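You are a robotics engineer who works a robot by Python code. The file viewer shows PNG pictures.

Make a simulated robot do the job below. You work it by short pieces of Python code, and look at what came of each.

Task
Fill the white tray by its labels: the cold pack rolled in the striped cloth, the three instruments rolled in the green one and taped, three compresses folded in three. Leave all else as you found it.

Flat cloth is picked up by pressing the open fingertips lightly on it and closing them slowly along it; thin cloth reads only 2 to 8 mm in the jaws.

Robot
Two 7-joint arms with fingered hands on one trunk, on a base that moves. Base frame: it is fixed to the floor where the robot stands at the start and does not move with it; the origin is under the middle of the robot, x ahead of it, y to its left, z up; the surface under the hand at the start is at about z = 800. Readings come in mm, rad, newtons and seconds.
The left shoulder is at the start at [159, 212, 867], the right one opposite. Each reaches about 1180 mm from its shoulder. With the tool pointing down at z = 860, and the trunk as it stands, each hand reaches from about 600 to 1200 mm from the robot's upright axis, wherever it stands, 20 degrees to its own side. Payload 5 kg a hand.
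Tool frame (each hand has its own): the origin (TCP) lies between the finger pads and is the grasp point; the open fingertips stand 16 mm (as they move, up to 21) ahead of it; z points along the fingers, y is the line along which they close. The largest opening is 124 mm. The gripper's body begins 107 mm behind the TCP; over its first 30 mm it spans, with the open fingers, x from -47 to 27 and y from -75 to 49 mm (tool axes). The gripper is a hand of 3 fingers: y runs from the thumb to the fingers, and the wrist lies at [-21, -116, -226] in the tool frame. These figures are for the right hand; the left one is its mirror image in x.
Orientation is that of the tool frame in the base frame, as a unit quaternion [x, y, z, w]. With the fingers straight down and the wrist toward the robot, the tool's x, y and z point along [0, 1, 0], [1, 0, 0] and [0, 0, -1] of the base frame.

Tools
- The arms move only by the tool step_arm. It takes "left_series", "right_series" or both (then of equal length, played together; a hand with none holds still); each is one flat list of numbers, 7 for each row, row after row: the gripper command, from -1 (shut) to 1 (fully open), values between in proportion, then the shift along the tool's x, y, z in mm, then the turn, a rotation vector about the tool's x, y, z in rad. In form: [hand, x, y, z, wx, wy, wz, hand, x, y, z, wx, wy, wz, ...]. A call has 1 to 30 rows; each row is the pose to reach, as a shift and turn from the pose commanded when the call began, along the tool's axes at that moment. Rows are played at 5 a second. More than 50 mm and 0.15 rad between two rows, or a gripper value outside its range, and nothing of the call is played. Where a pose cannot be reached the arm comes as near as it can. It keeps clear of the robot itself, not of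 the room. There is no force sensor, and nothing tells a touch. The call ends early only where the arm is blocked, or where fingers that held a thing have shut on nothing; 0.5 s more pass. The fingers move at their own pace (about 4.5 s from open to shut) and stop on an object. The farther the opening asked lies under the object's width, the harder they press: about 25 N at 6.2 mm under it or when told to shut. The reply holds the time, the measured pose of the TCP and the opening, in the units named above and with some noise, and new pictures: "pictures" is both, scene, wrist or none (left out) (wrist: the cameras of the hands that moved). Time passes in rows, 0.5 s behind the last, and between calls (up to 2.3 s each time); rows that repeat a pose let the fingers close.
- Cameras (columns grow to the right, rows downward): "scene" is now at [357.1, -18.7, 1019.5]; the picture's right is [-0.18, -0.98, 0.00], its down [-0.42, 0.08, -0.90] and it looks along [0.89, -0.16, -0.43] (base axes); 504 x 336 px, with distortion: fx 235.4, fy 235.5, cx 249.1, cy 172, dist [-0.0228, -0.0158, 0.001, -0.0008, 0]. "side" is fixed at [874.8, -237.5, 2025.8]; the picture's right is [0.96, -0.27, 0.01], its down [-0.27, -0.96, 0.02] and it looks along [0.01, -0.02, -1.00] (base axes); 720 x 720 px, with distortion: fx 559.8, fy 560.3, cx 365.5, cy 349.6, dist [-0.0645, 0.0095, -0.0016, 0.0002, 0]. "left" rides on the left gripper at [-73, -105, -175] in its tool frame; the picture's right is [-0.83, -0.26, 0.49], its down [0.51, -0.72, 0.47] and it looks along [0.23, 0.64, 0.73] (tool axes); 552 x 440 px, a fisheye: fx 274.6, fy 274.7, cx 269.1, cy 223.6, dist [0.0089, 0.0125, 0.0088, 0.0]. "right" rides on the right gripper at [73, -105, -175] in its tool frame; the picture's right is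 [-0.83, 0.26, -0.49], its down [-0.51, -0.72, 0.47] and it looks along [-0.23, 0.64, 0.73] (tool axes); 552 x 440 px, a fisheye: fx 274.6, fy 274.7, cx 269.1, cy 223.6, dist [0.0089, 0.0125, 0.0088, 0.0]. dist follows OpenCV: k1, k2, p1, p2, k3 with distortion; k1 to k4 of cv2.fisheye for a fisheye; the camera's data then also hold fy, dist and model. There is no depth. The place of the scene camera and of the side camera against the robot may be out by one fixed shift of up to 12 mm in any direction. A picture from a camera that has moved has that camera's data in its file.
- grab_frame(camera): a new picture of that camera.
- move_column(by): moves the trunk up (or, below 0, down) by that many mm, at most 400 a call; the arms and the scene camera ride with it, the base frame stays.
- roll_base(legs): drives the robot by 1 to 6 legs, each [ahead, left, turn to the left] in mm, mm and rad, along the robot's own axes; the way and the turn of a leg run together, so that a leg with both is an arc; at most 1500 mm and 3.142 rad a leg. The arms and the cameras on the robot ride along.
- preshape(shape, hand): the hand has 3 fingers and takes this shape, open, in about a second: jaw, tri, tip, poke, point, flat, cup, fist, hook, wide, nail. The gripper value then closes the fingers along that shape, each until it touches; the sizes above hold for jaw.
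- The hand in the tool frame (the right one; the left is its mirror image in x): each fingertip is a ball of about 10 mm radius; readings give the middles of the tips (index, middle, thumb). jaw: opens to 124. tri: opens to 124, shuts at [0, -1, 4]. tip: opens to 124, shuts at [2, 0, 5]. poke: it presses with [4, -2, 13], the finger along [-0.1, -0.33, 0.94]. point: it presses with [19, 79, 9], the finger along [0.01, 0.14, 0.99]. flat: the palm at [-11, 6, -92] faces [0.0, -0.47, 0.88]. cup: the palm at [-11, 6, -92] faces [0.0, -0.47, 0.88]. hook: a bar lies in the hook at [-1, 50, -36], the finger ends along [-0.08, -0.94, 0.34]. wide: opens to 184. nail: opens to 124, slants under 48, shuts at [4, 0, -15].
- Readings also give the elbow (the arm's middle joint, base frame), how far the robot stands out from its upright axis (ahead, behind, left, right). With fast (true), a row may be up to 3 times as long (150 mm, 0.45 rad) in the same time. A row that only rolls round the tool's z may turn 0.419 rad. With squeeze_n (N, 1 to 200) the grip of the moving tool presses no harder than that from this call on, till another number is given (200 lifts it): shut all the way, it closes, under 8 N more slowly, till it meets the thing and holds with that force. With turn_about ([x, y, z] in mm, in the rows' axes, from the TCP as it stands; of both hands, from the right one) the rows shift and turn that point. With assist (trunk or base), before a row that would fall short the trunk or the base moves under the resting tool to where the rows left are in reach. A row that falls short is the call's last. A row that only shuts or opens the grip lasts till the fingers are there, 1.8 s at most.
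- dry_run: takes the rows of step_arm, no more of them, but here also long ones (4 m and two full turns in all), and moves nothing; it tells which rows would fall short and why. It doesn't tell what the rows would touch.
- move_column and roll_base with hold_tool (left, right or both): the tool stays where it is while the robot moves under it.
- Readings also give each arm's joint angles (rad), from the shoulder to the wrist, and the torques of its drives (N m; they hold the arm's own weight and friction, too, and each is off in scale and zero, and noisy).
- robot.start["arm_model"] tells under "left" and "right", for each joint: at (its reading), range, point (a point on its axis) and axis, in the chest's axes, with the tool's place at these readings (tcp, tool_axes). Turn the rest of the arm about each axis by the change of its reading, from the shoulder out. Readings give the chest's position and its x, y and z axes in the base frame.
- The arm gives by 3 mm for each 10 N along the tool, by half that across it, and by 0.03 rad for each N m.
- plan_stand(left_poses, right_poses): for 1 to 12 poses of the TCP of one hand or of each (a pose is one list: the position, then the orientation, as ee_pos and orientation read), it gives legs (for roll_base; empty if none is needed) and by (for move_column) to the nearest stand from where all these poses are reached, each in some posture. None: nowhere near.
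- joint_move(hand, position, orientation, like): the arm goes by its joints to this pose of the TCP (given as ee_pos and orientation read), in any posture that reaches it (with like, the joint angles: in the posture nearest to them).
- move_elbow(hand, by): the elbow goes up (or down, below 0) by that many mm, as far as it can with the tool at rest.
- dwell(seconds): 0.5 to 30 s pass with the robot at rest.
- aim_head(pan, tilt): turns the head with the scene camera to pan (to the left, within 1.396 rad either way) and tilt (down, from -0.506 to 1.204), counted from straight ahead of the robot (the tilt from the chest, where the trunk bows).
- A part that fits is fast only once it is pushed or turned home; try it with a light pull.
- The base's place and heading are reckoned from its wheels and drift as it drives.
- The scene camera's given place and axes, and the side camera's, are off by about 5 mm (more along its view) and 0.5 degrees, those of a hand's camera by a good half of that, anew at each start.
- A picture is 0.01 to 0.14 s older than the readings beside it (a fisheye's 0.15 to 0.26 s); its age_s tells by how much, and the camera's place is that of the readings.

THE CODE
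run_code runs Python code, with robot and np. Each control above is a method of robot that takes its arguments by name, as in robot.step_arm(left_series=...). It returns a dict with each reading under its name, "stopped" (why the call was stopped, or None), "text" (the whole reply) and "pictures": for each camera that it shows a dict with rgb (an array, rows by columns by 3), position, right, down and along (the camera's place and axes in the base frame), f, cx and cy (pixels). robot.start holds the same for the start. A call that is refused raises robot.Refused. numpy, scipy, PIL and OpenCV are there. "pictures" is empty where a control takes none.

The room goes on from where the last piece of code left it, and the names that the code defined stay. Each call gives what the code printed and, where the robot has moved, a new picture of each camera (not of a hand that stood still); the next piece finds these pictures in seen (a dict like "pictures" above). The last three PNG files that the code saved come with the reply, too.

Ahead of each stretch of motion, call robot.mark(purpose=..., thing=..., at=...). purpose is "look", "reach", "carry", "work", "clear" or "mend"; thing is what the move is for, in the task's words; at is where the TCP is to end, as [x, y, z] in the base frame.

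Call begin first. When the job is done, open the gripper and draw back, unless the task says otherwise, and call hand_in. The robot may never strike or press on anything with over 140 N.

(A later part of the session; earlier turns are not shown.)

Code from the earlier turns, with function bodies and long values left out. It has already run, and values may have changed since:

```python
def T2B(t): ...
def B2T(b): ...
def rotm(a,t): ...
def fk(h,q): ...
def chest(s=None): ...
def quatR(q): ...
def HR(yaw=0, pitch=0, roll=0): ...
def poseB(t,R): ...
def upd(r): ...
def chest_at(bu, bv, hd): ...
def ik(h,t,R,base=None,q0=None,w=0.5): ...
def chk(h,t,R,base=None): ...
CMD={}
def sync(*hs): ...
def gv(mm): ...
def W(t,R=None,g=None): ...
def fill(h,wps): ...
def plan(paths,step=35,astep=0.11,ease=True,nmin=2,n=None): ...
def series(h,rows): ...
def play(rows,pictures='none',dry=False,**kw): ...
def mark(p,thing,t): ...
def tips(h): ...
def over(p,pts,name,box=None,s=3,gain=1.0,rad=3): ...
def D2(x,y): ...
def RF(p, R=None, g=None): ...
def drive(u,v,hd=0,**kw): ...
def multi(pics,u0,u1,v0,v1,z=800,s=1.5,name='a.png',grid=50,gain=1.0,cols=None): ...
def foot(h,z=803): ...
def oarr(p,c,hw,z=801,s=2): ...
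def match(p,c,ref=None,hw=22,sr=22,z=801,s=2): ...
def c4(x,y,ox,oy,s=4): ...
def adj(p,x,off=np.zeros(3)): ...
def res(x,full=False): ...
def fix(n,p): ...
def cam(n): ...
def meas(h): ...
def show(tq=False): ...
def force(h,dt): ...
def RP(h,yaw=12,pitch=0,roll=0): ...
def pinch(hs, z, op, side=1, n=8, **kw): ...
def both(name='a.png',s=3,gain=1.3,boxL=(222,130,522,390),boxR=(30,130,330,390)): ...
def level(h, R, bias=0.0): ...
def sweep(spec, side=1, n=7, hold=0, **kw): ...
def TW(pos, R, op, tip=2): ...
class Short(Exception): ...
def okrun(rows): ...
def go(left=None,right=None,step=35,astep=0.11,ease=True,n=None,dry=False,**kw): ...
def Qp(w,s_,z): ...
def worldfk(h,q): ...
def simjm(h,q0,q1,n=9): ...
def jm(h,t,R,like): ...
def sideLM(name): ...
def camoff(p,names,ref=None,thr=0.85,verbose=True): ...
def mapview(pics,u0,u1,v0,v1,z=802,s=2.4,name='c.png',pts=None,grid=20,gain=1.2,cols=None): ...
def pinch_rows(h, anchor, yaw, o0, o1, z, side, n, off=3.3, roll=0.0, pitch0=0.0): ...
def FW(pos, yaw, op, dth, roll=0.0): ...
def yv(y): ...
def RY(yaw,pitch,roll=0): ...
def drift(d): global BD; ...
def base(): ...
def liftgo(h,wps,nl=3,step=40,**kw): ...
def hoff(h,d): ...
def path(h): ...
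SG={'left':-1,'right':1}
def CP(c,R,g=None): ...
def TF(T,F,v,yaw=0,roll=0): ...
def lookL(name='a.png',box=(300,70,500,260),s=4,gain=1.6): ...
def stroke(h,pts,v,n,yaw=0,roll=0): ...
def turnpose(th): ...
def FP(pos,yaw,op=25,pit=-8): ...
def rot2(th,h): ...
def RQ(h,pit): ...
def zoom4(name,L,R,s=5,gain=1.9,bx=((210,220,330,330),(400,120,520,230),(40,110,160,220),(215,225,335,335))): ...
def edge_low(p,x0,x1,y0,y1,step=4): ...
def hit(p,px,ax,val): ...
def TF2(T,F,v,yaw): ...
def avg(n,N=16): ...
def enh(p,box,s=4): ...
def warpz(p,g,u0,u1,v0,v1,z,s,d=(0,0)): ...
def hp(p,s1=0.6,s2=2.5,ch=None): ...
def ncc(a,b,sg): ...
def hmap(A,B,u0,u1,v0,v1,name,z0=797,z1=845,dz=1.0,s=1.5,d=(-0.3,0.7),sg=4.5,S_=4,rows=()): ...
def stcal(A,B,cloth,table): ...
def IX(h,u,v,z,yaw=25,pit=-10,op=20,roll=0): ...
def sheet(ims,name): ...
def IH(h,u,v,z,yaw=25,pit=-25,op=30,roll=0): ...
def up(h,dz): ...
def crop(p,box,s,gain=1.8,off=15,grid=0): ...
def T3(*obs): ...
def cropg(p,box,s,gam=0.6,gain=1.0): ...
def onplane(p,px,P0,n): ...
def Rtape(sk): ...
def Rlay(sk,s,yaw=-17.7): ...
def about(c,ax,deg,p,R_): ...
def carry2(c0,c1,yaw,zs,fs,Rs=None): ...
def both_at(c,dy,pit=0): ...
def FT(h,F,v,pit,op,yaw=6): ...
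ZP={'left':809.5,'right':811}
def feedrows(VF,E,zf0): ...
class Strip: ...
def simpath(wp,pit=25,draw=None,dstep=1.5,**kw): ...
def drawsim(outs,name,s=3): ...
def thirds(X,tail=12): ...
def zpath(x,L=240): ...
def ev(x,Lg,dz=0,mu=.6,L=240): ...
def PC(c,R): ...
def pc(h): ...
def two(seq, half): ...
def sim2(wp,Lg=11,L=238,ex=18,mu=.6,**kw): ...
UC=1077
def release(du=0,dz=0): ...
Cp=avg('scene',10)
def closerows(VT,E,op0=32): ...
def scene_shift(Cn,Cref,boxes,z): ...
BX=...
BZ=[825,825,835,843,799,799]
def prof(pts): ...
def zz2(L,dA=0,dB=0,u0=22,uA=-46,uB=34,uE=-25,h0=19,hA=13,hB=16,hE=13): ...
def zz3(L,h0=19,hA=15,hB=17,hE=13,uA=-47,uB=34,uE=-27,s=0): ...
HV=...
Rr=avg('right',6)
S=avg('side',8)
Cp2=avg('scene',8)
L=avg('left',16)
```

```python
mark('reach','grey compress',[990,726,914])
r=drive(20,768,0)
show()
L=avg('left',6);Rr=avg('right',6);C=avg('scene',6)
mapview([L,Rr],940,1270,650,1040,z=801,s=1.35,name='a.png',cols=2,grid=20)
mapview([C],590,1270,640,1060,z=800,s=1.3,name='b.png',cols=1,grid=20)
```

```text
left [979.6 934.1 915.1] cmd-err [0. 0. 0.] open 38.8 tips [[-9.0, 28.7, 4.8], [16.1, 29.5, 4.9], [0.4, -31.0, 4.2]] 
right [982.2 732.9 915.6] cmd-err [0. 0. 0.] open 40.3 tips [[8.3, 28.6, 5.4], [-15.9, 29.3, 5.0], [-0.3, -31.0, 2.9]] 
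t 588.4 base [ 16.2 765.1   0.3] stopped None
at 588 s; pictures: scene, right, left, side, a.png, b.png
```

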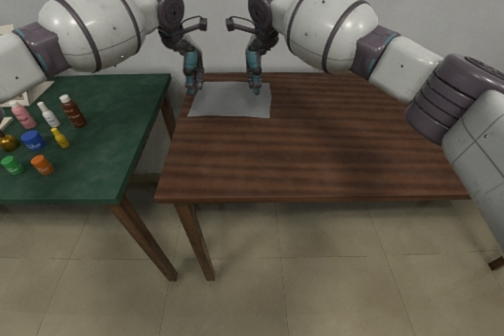

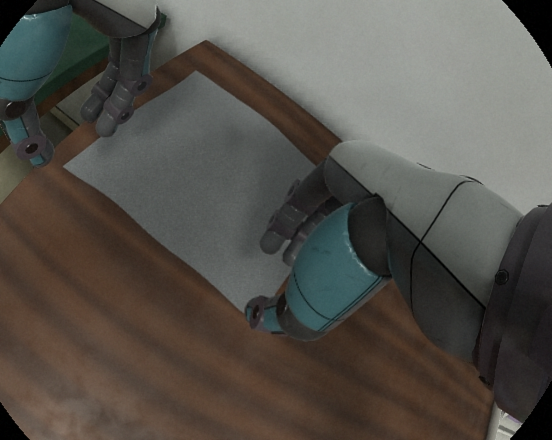

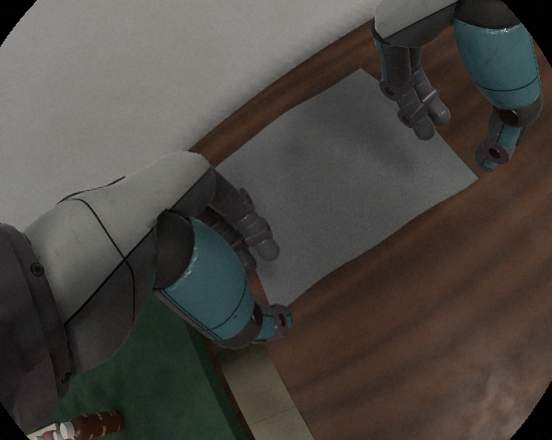

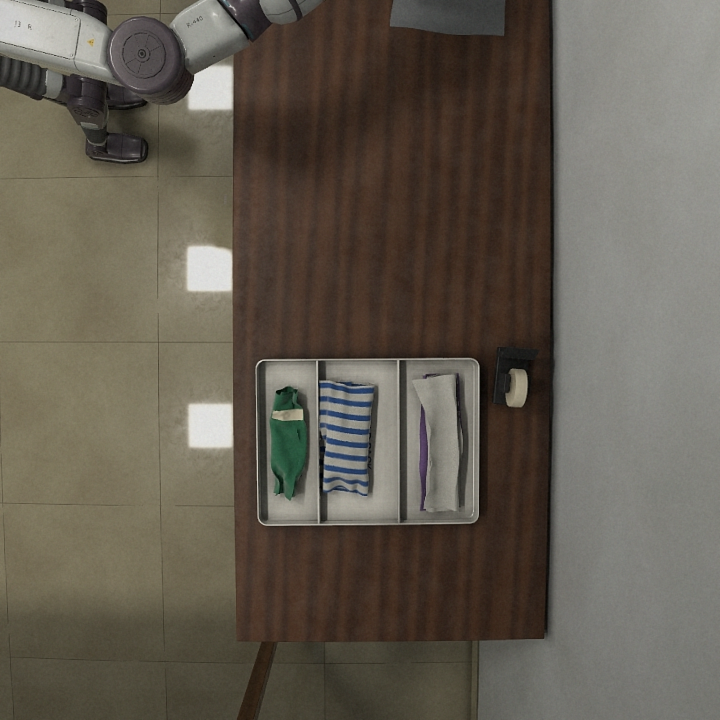

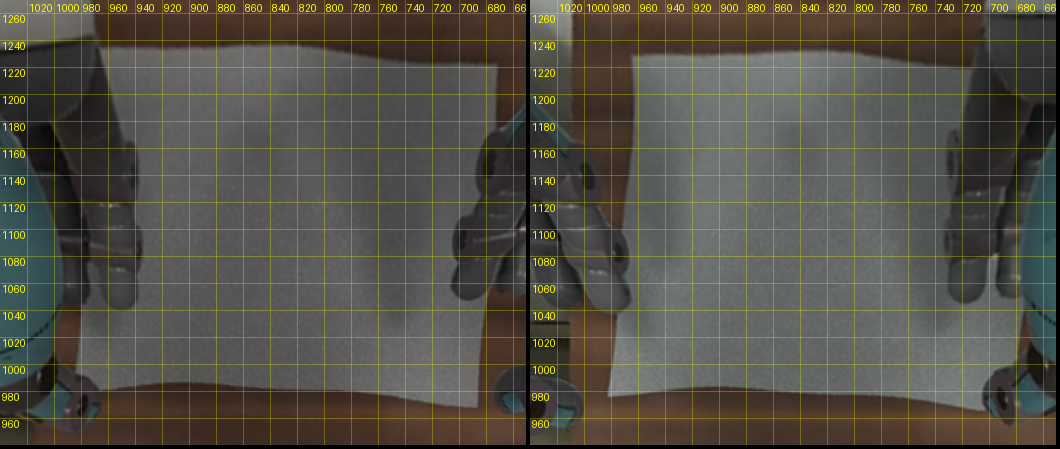

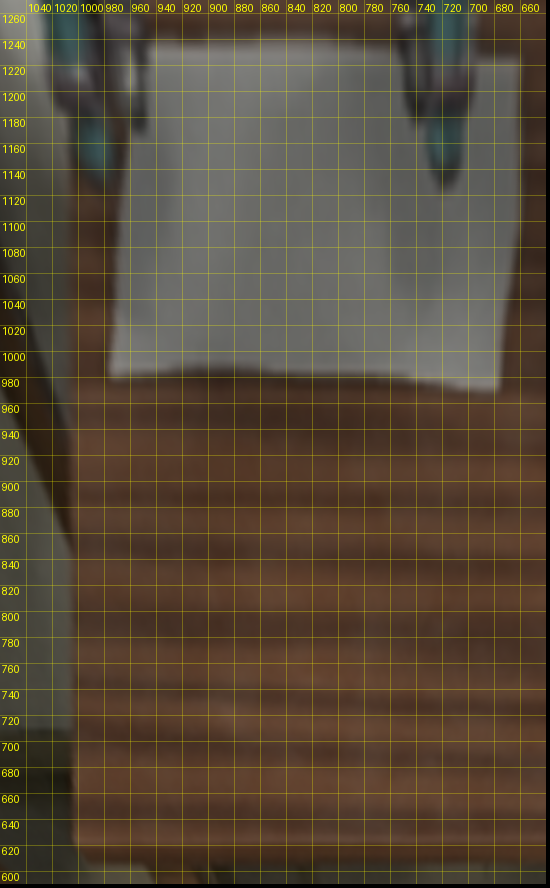

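```python
w={'left':[FT('left',(1026.5,826),934,-12,40),FT('left',(1026.5,ZP['left']),934,-12,40)],'right':[FT('right',(1014.5,827),736,-12,40),FT('right',(1014.5,ZP['right']),736,-12,40)]}
mark('reach','grey compress',w['right'][-1][0])
go(left=w['left'],right=w['right'],step=20)
show();print(tips('left'),tips('right'))
```

```text
left [998.4 936.2 823.1] cmd-err [ 0.1 -0.7  2.5] open 38.8 tips [[-9.0, 28.7, 4.8], [16.1, 29.5, 4.9], [0.4, -31.0, 4.2]] 
right [985.5 732.7 824.4] cmd-err [-0.9 -0.3  2.3] open 40.3 tips [[7.9, 28.5, 4.6], [-15.9, 29.3, 5.0], [-0.3, -31.0, 2.9]] 
t 590.3 base [ 16.1 764.9   0.3] stopped None
[[1024.5  924.4  812.6]
 [1027.8  949.3  812.2]
 [ 967.5  939.9  825.4]] [[1011.5  743.3  814.1]
 [1014.6  719.7  813.6]
 [ 954.8  729.3  828. ]]
at 590 s; pictures: scene, right, left, side
```

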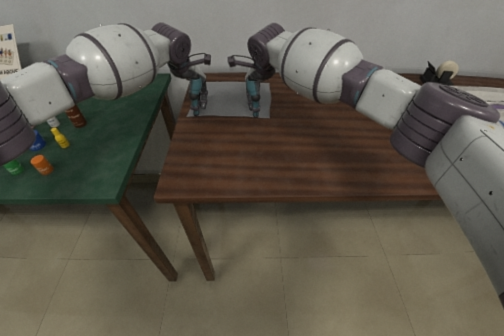

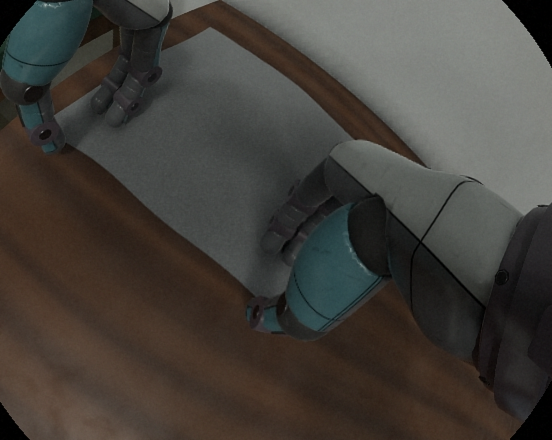

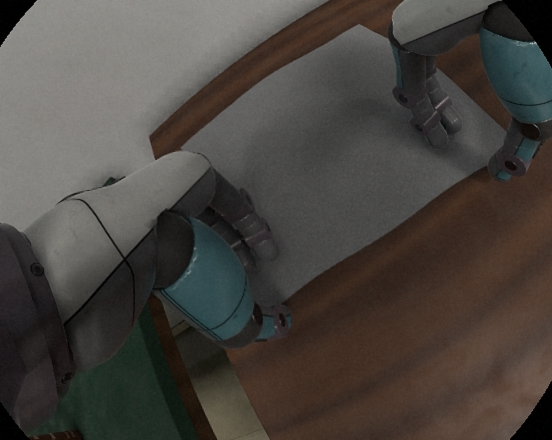

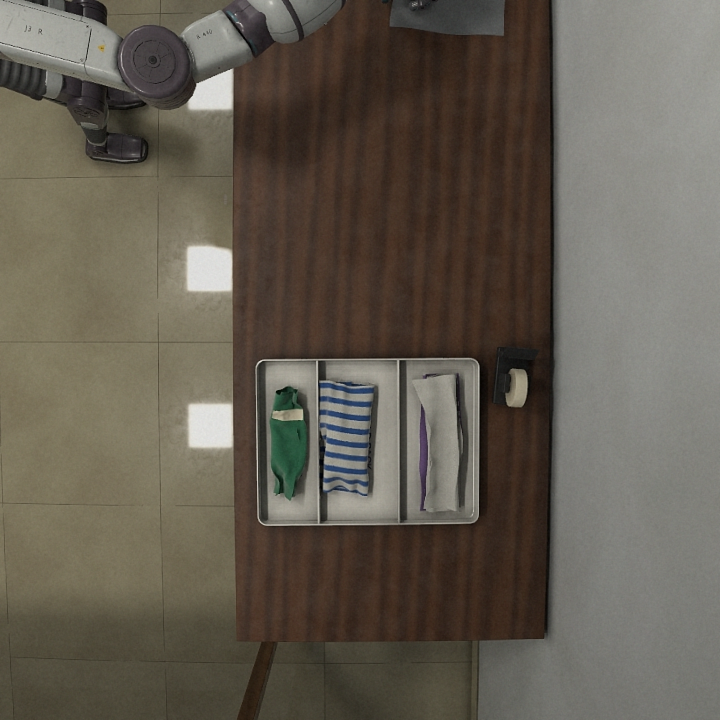

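```python
w2={'left':[FT('left',(860,ZP['left']),929.5,-12,40),FT('left',(689,ZP['left']),925,-9,40)],'right':[FT('right',(854,ZP['right']),731.3,-12,40),FT('right',(689,ZP['right']),726.7,-9,40)]}
mark('work','grey compress',w2['right'][-1][0])
go(left=w2['left'],right=w2['right'],step=26)
show();print(tips('left'),tips('right'))
L=avg('left',6);Rr=avg('right',6)
mapview([L,Rr],600,720,650,1000,z=800,s=2.9,name='a.png',cols=1,grid=10,gain=1.7)
```

```text
left [661.8 926.4 823. ] cmd-err [ 1.5 -1.6  3.9] open 38.8 tips [[-9.0, 28.7, 4.8], [16.1, 29.5, 4.9], [0.4, -31.0, 4.2]] 
right [660.1 723.4 823.8] cmd-err [-0.2 -0.2  3.2] open 40.7 tips [[8.9, 29.7, 4.6], [-15.9, 29.3, 5.0], [-0.3, -31.0, 2.9]] 
t 593.8 base [ 16.1 764.9   0.3] stopped None
[[688.4 914.5 814.1]
 [691.9 939.4 813.9]
 [630.8 930.2 823.4]] [[687.7 735.4 815. ]
 [689.9 710.7 814.5]
 [629.3 719.9 825.6]]
at 594 s; pictures: scene, right, left, side, a.png
```

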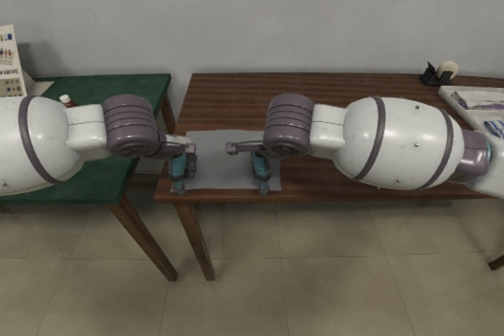

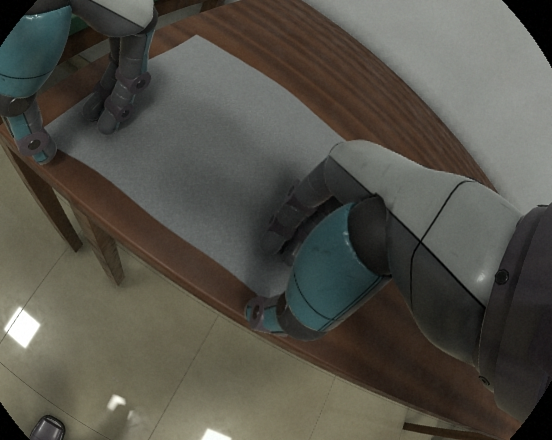

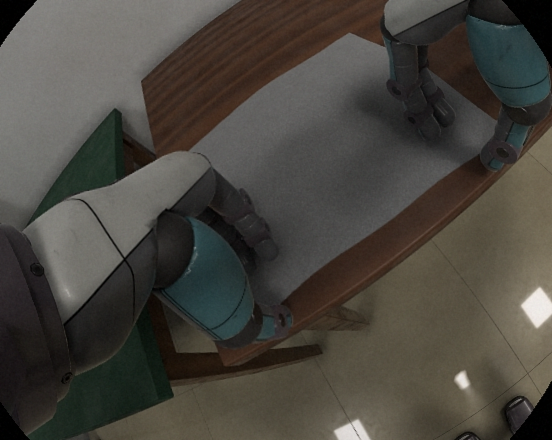

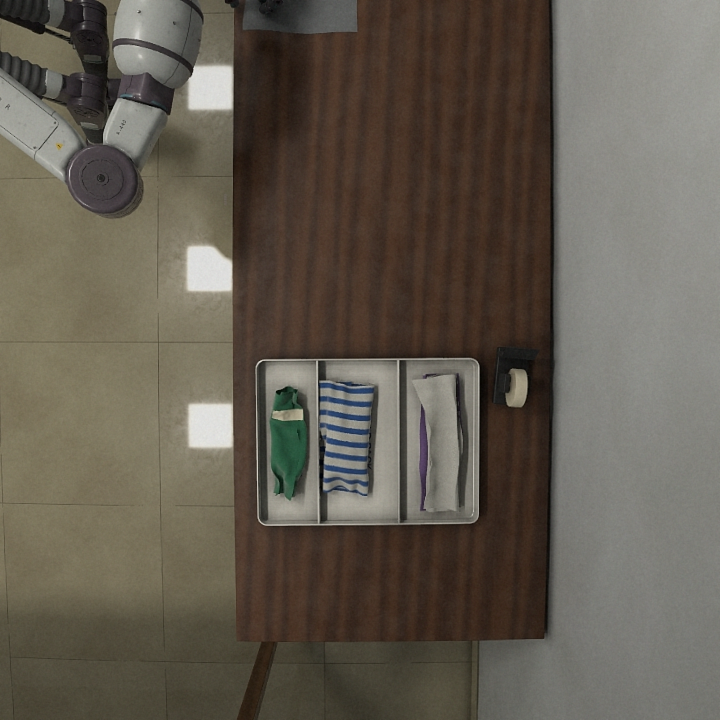

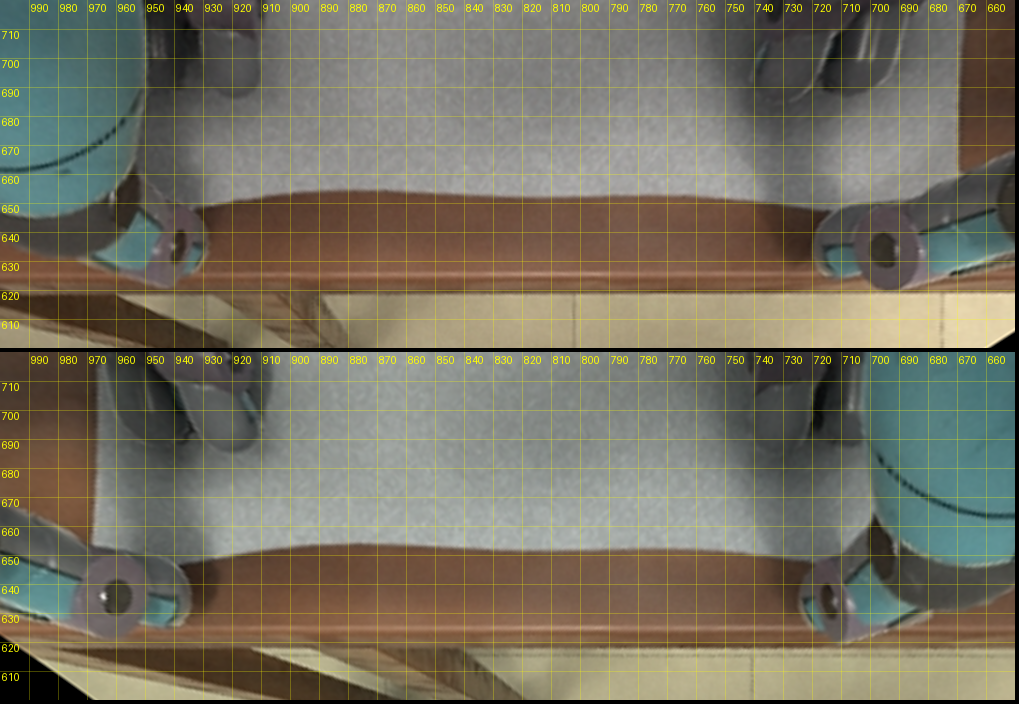

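```python
def feedrows2(VF,E,zf0,dF=-1.5):
    seq=[((623,816),(683,0)),((617,808),(677,0.2)),((612.5,800),(672,0.4)),((610,793),(668.5,0.6)),((610,787),(665.5,0.8)),((613,784.5),(663,1)),((616,783.8),(660,1)),((617.6,783.8),(656,1)),((617.8,783.8),(652,1)),((617.6,784.2),(648.5,1)),((617,785),(645,1)),((616.5,785.7),(642,1))]
    rows={}
    for h in VF:
        rw=[]
        for k,(T,(Fu,f)) in enumerate(seq):
            zf=zf0[h]+(808.8-zf0[h])*f;e=min(1,max(0,(k-6)/4))
            w=TF2((T[0]+E[h]-630+dF*e*.6,T[1]),(Fu+E[h]-630+dF*e,zf),0,6*SG[h])
            op=(w[2]+1)*62;fm=w[0]+w[1]@np.array([0,op/2+10,5.])
            rw.append((w[0]+[0,VF[h]-fm[1],0],w[1],w[2]))
        rows[h]=rw
    return rows
E={'left':624.8,'right':624.0};VF={'left':925,'right':726.7}
fr=feedrows2(VF,E,ZP);print(okrun(fr))
mark('reach','grey compress',fr['right'][-1][0])
r=play(fr,squeeze_n=20)
show();print(tips('left'),tips('right'))
L=avg('left',6);Rr=avg('right',6);C=avg('scene',6)
sheet([crop(L,(220,220,320,340),5,1.6,5,10),crop(L,(410,110,520,200),5,1.6,5,10)],'a.png')
sheet([crop(Rr,(30,100,140,190),5,1.6,5,10),crop(Rr,(220,210,320,330),5,1.6,5,10)],'b.png')
mapview([C],580,680,640,1030,z=803,s=2.7,name='c.png',cols=1,grid=10,gain=1.6)
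```

```text
(True, 'every row is in reach')
left [620.2 926.2 803. ] cmd-err [-0.2 -0.4  2.1] open 16.3 tips [[-9.5, 18.3, 4.1], [16.0, 18.7, 4.4], [-0.4, -16.3, 3.2]] 
right [619.  724.4 803.9] cmd-err [-0.6 -0.7  3.1] open 15.6 tips [[7.8, 17.2, 4.8], [-16.1, 18.8, 5.7], [0.3, -17.7, 3.0]] 
t 597.4 base [ 16.1 764.9   0.3] stopped None
[[634.9 915.  813.1]
 [638.1 940.3 813.1]
 [610.9 926.7 789.2]] [[633.5 733.8 812.9]
 [637.8 710.2 813.4]
 [608.8 723.6 789.2]]
at 598 s; pictures: scene, right, left, side, a.png, b.png, c.png
```

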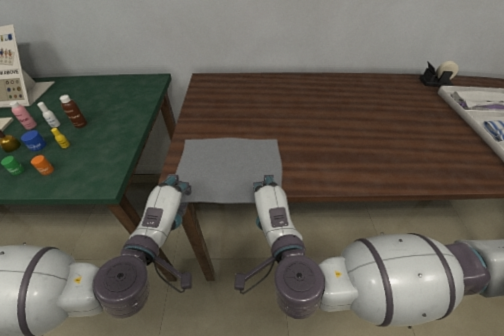

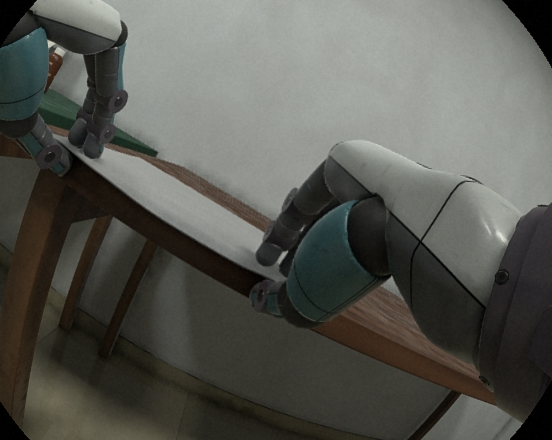

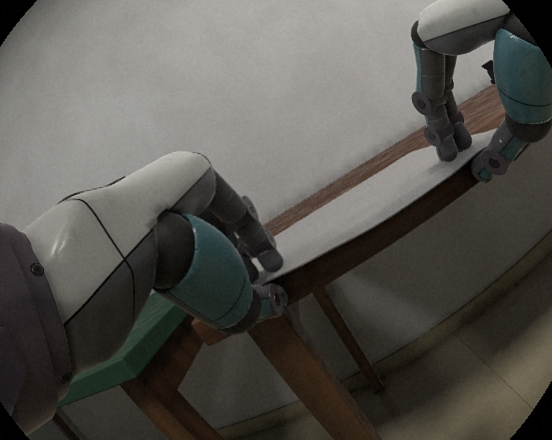

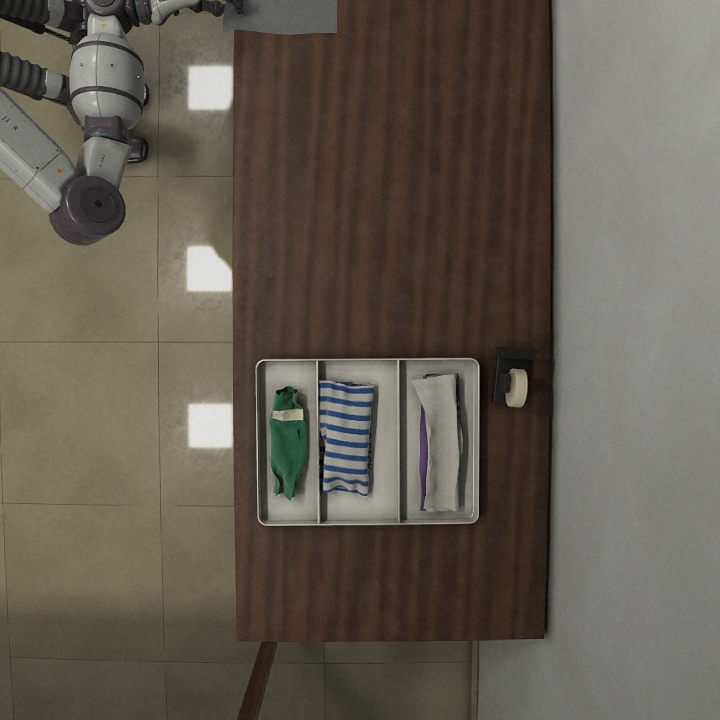

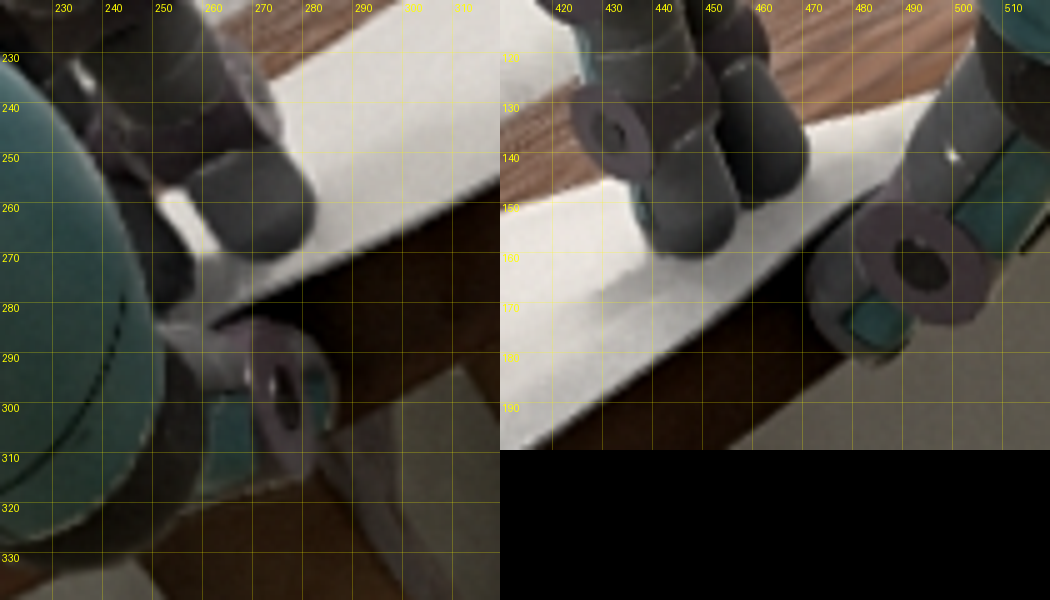

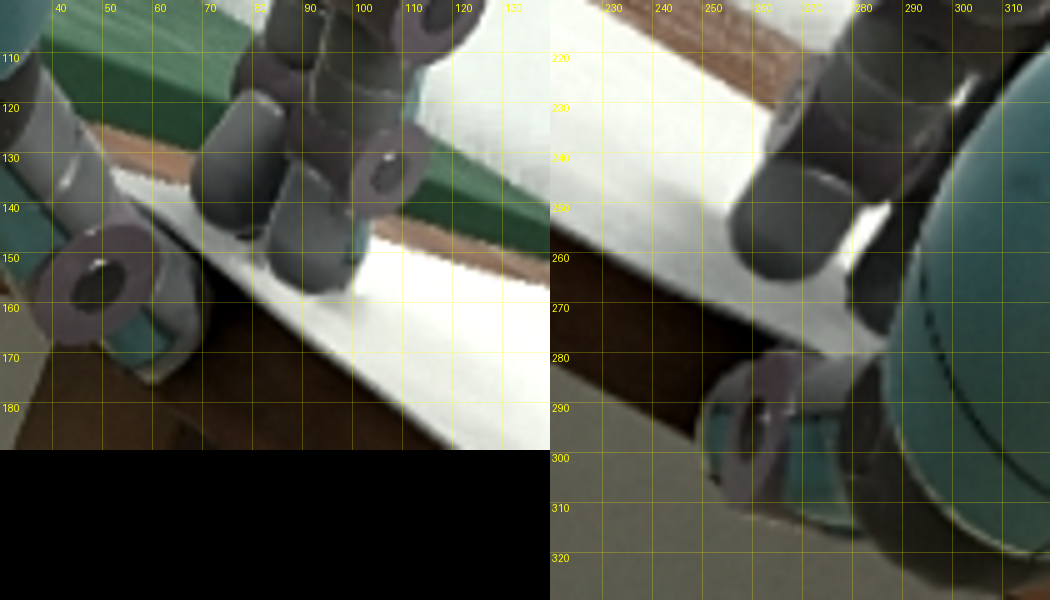

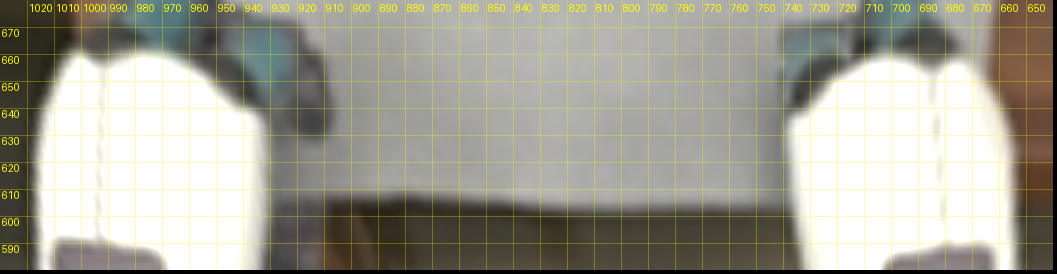

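```python
cr={}
for h,v in(('left',926.8),('right',724.2)):
    d=E[h]-630;R_=HR(6*SG[h],42)
    seq=[((616.5,790.5),21),((617.5,795.5),22),((618.2,800),20),((619,803),14),((620,805.5),7),((621,807),0),((621,807),0),((621,807),0),((621,807),0)]
    cr[h]=[TW([T[0]+d,v,T[1]],R_,op,2) for T,op in seq]
print(okrun(cr))
mark('reach','grey compress',cr['right'][-1][0])
r=play(cr,squeeze_n=20)
show();print(tips('left'),tips('right'))
```

```text
(True, 'every row is in reach')
left [620.5 926.2 816.5] cmd-err [-0.7  0.   0.6] open 10.3 tips [[-8.2, 9.8, 3.4], [16.1, 11.7, 3.1], [-0.6, -9.6, 1.9]] 
right [619.7 724.7 816.2] cmd-err [-0.7 -0.1  0.3] open 0.0 tips [[9.4, 7.0, 4.2], [-14.7, 5.9, 6.5], [0.1, -13.4, 3.3]] 
t 600.9 base [ 16.1 764.9   0.3] stopped None
[[629.1 917.1 820.5]
 [632.9 941.1 822.1]
 [614.6 926.3 808.7]] [[626.7 734.9 817.9]
 [630.  711.  815.3]
 [612.1 724.  804.8]]
at 601 s; pictures: scene, right, left, side
```

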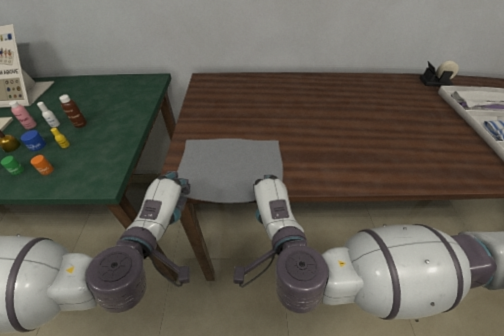

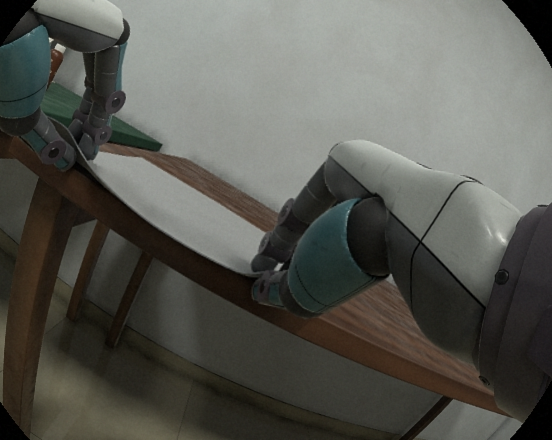

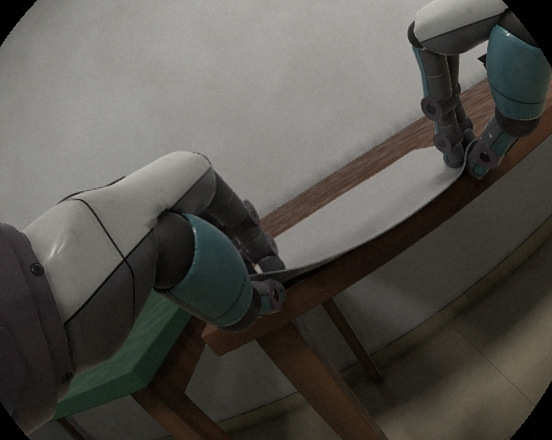

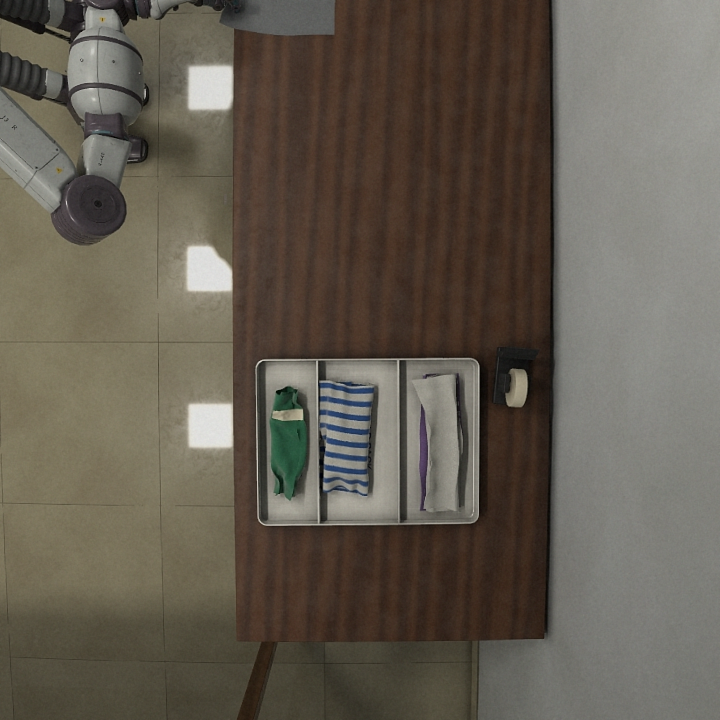

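```python
L=avg('left',8);Rr=avg('right',8)
sheet([crop(L,(220,220,320,340),5,1.6,5,10),crop(L,(410,110,520,200),5,1.6,5,10)],'a.png')
sheet([crop(Rr,(30,100,140,190),5,1.6,5,10),crop(Rr,(220,210,320,330),5,1.6,5,10)],'b.png')
print(pc('left'),pc('right'))
```

```text
[618.4 926.5 809.4] [617.7 724.5 809.1]
at 601 s; pictures: a.png, b.png
```

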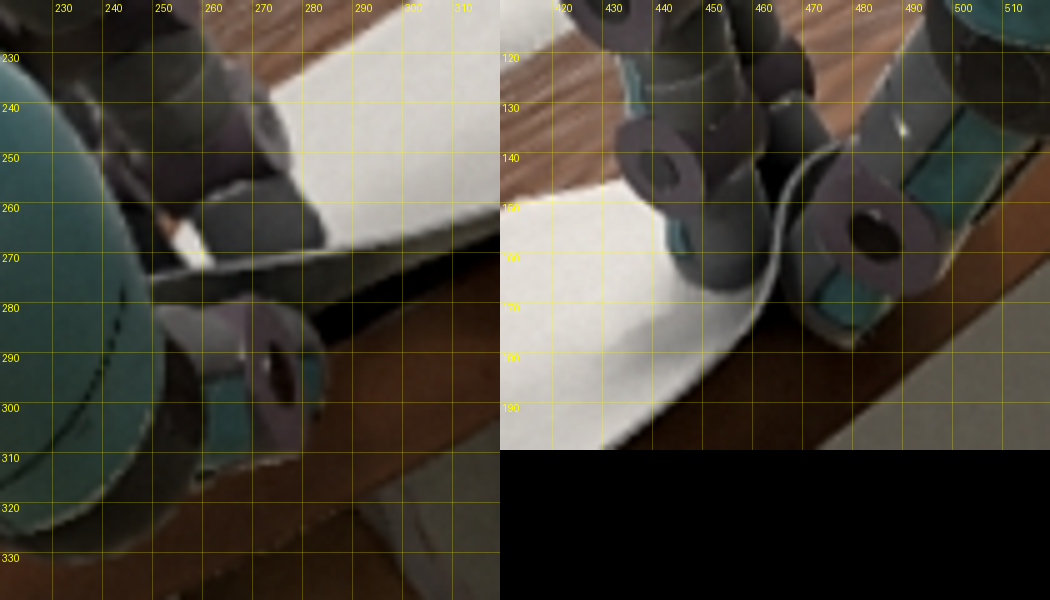

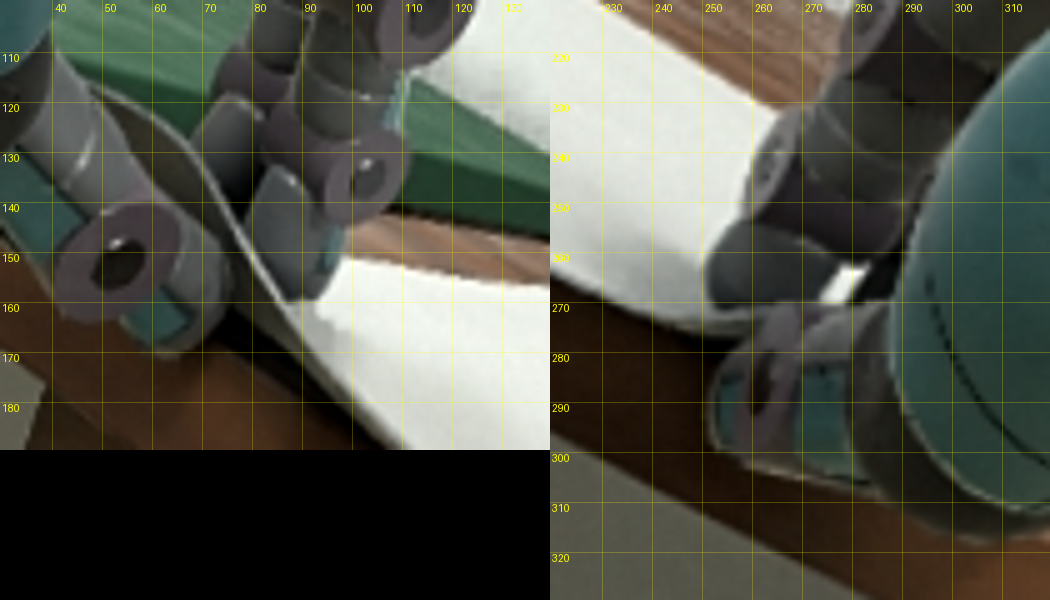

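```python
show()
mark('mend','grey compress',CMD['left'][0])
rows={'left':[(CMD['left'][0],CMD['left'][1],g) for g in (gv(15),gv(15),-1.0,-1.0,-1.0)]}
r=play(rows,squeeze_n=20)
show();print(tips('left'),tips('right'))
L=avg('left',8);Rr=avg('right',8)
sheet([crop(L,(220,220,320,340),5,1.6,5,10),crop(Rr,(30,100,140,190),5,1.6,5,10)],'a.png')
```

```text
left [620.5 926.2 816.5] cmd-err [-0.7  0.   0.6] open 10.3 tips [[-8.2, 9.8, 3.4], [16.1, 11.7, 3.1], [-0.6, -9.6, 1.9]] 
right [619.7 724.7 816.2] cmd-err [-0.7 -0.1  0.3] open 0.0 tips [[9.4, 7.0, 4.2], [-14.7, 5.9, 6.5], [0.1, -13.4, 3.3]] 
t 600.9 base [ 16.1 764.9   0.3] stopped None
left [620.6 926.  817.3] cmd-err [-0.6 -0.2  1.4] open 0.0 tips [[-8.4, 3.8, 5.3], [14.8, 1.3, 3.3], [1.2, -12.4, 3.7]] 
right [619.7 724.6 816.2] cmd-err [-0.7 -0.2  0.3] open 0.0 tips [[7.2, 6.0, 6.0], [-15.8, 6.3, 6.3], [-1.1, -13.2, 4.6]] 
t 604.3 base [ 16.1 764.9   0.3] stopped None
[[626.1 917.  815.9]
 [625.4 940.4 815.8]
 [614.1 928.  806.3]] [[627.3 732.6 815.9]
 [630.2 709.8 815.7]
 [613.1 722.8 804. ]]
at 605 s; pictures: scene, left, side, a.png
```

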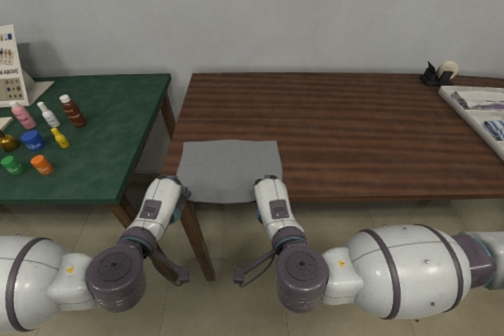

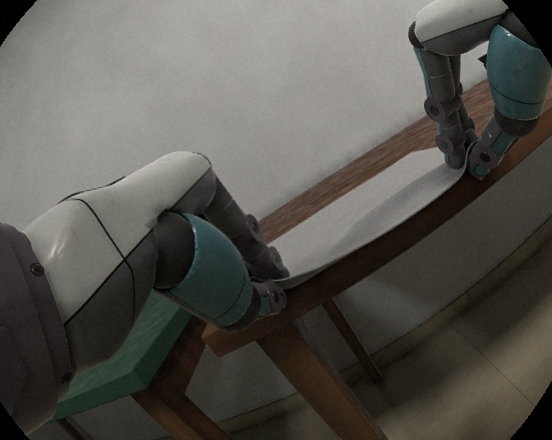

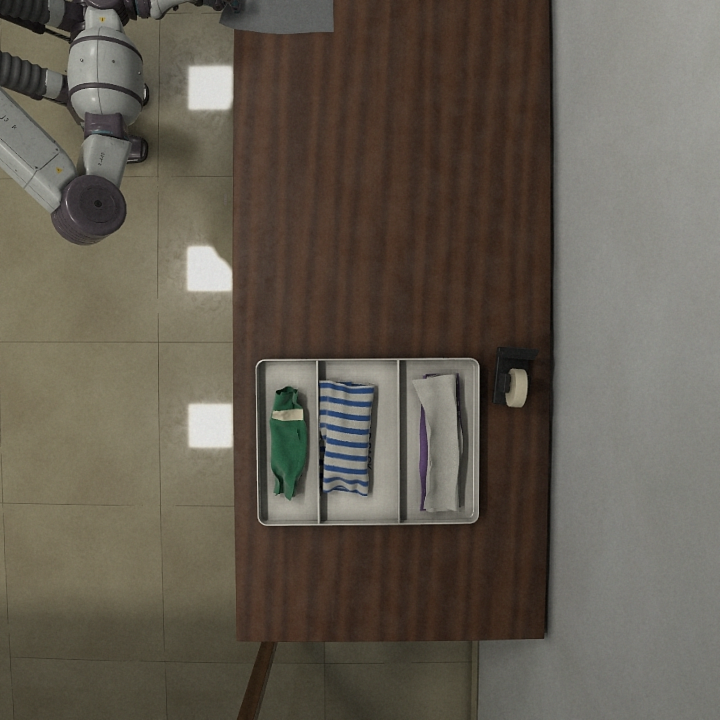

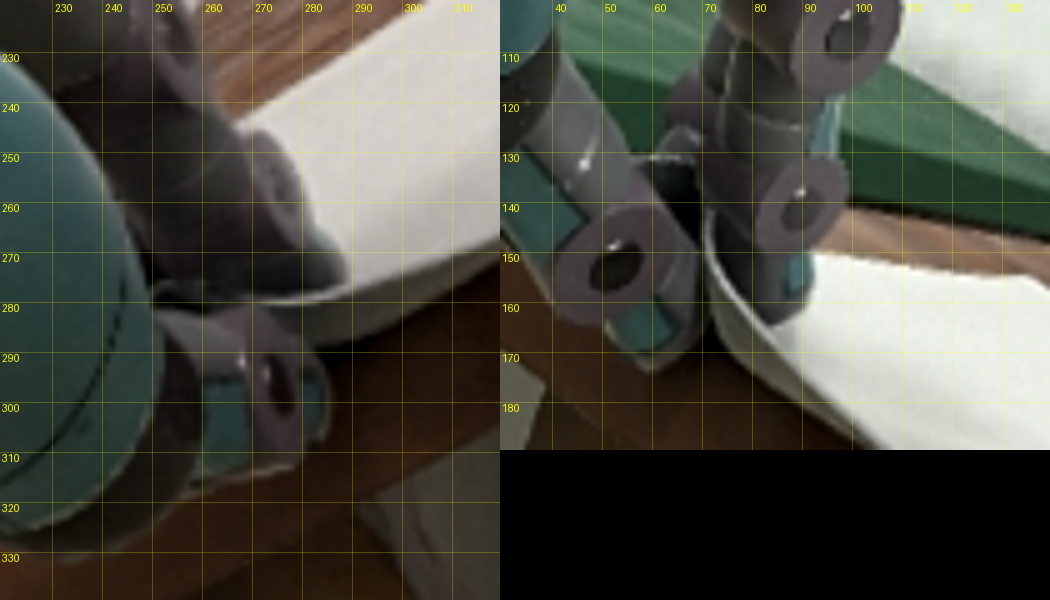

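```python
print(pc('left'),pc('right'))
P=two([(634,825.4,845,42),(710,825.4,925,39),(826,825,1045,34),(872,818,1105,31)],102.4)
mark('carry','grey compress',P['right'][-1][0])
r=go(left=P['left'],right=P['right'],step=27)
show();print(pc('left'),pc('right'))
```

```text
[618.6 926.2 810.2] [617.6 724.4 809.1]
left [ 875.8  920.1 1111.7] cmd-err [0.4 0.  0.1] open 0.0 tips [[-9.6, 3.8, 4.7], [15.6, 0.5, 3.6], [1.0, -12.2, 3.7]] 
right [ 874.9  716.4 1111.8] cmd-err [-0.4  0.4  0.3] open 0.0 tips [[3.3, 7.4, 5.8], [-15.0, 2.4, 4.6], [0.5, -9.7, 4.2]] 
t 609.2 base [ 16.1 764.9   0.3] stopped None
[ 872.4  920.4 1105.1] [ 871.6  716.  1105.3]
at 609 s; pictures: scene, right, left, side
```

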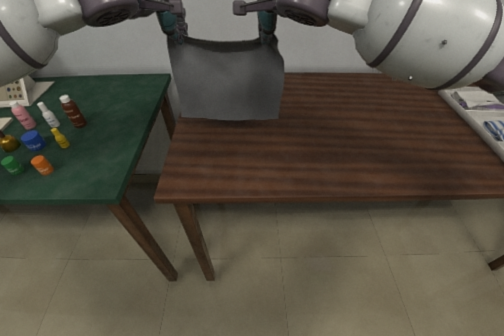

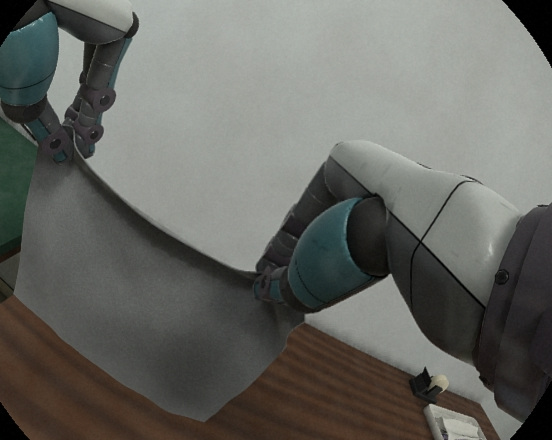

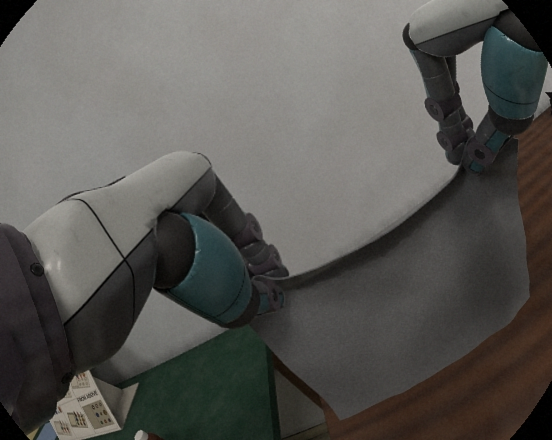

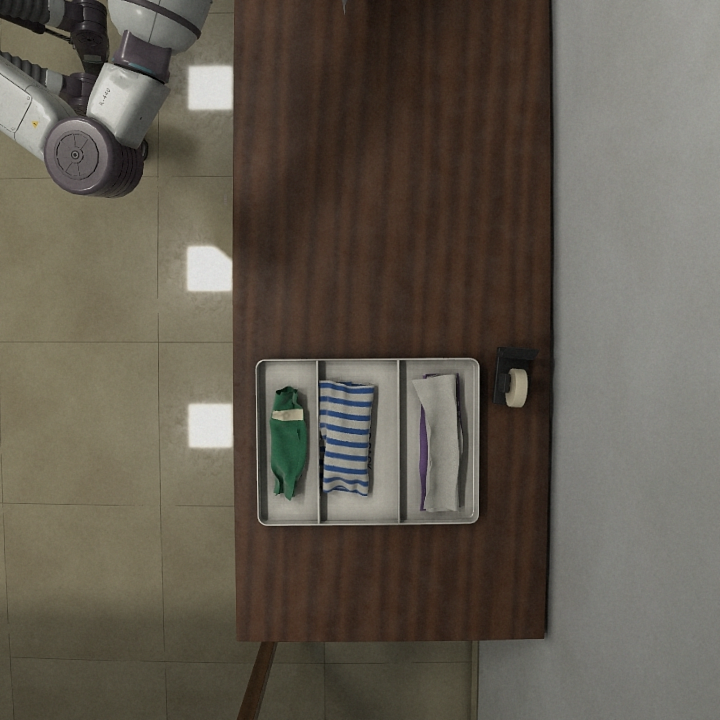

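```python
mark('carry','grey compress',[880,12,1111])
r=drive(26,64,0)
show();print(pc('left'),pc('right'))
C=avg('scene',8);S=avg('side',4)
print(scene_shift(C,Cp,BX,BZ))
```

```text
left [ 886.9  219.  1111.5] cmd-err [0. 0. 0.] open 0.0 tips [[-9.6, 3.8, 4.7], [15.6, 0.5, 3.6], [1.0, -12.2, 3.7]] 
right [ 886.5   15.7 1111.5] cmd-err [0. 0. 0.] open 0.0 tips [[3.3, 7.4, 5.8], [-15.0, 2.4, 4.6], [0.5, -9.7, 4.2]] 
t 616.6 base [30.3 65.5  0.3] stopped None
[ 883.6  219.4 1104.9] [ 883.2   15.4 1105. ]
[[0.98, 5.0, 0.0], [0.96, 6.0, 0.0], [0.71, 4.0, -1.0], [0.87, 5.0, 0.0], [0.97, 2.0, 0.0], [0.89, 8.0, -4.0]]
at 617 s; pictures: scene, right, left, side
```

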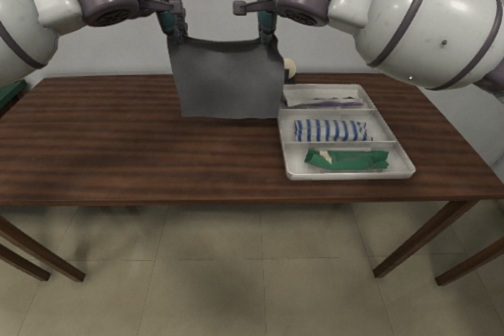

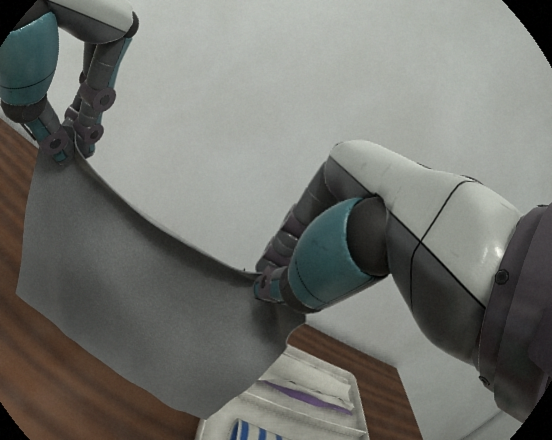

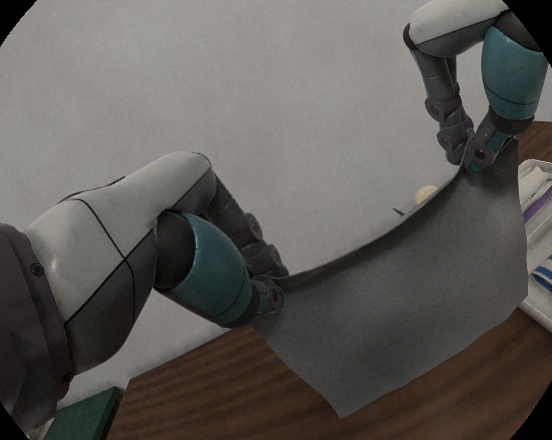

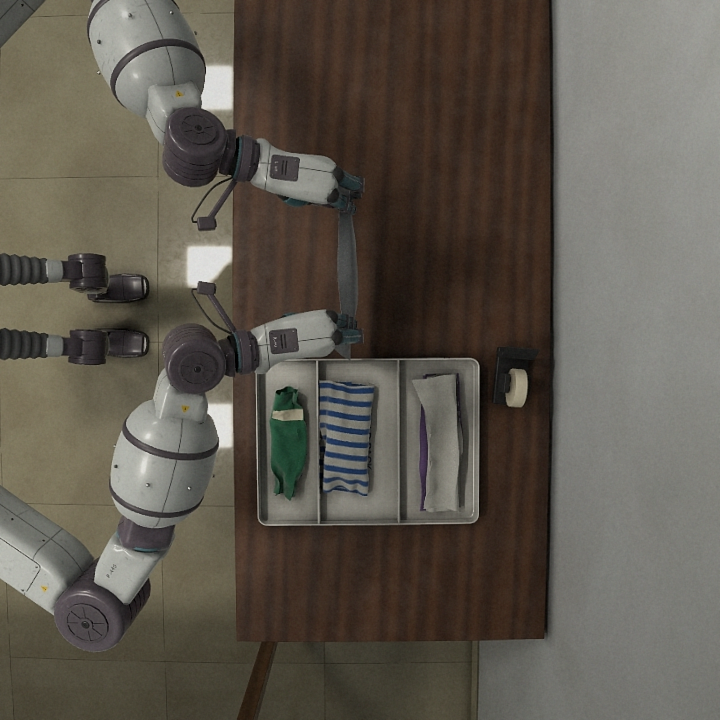

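```python
drift((-5.2,-2.5))
VG=-222.5;HG=104.0
P=two([(1000,-55,1124,30),(1105,-200,1120,30),(UC+46,VG,1102,30)],HG)
mark('carry','grey compress',P['right'][-1][0])
r=go(left=P['left'],right=P['right'],step=24)
show();print(pc('left'),pc('right'))
```

```text
left [1126.4 -119.2 1108.3] cmd-err [-0.1 -0.3 -0.2] open 0.0 tips [[-7.9, 1.9, 5.5], [15.9, 1.1, 4.4], [1.9, -11.0, 3.6]] 
right [1126.  -326.3 1110. ] cmd-err [-0.5 -0.1  1.5] open 0.0 tips [[3.3, 7.4, 5.8], [-15.0, 2.4, 4.6], [0.5, -9.7, 4.2]] 
t 621.8 base [25.1 63.1  0.3] stopped None
[1122.9 -118.9 1101.8] [1122.6 -326.6 1103.5]
at 622 s; pictures: scene, right, left, side
```

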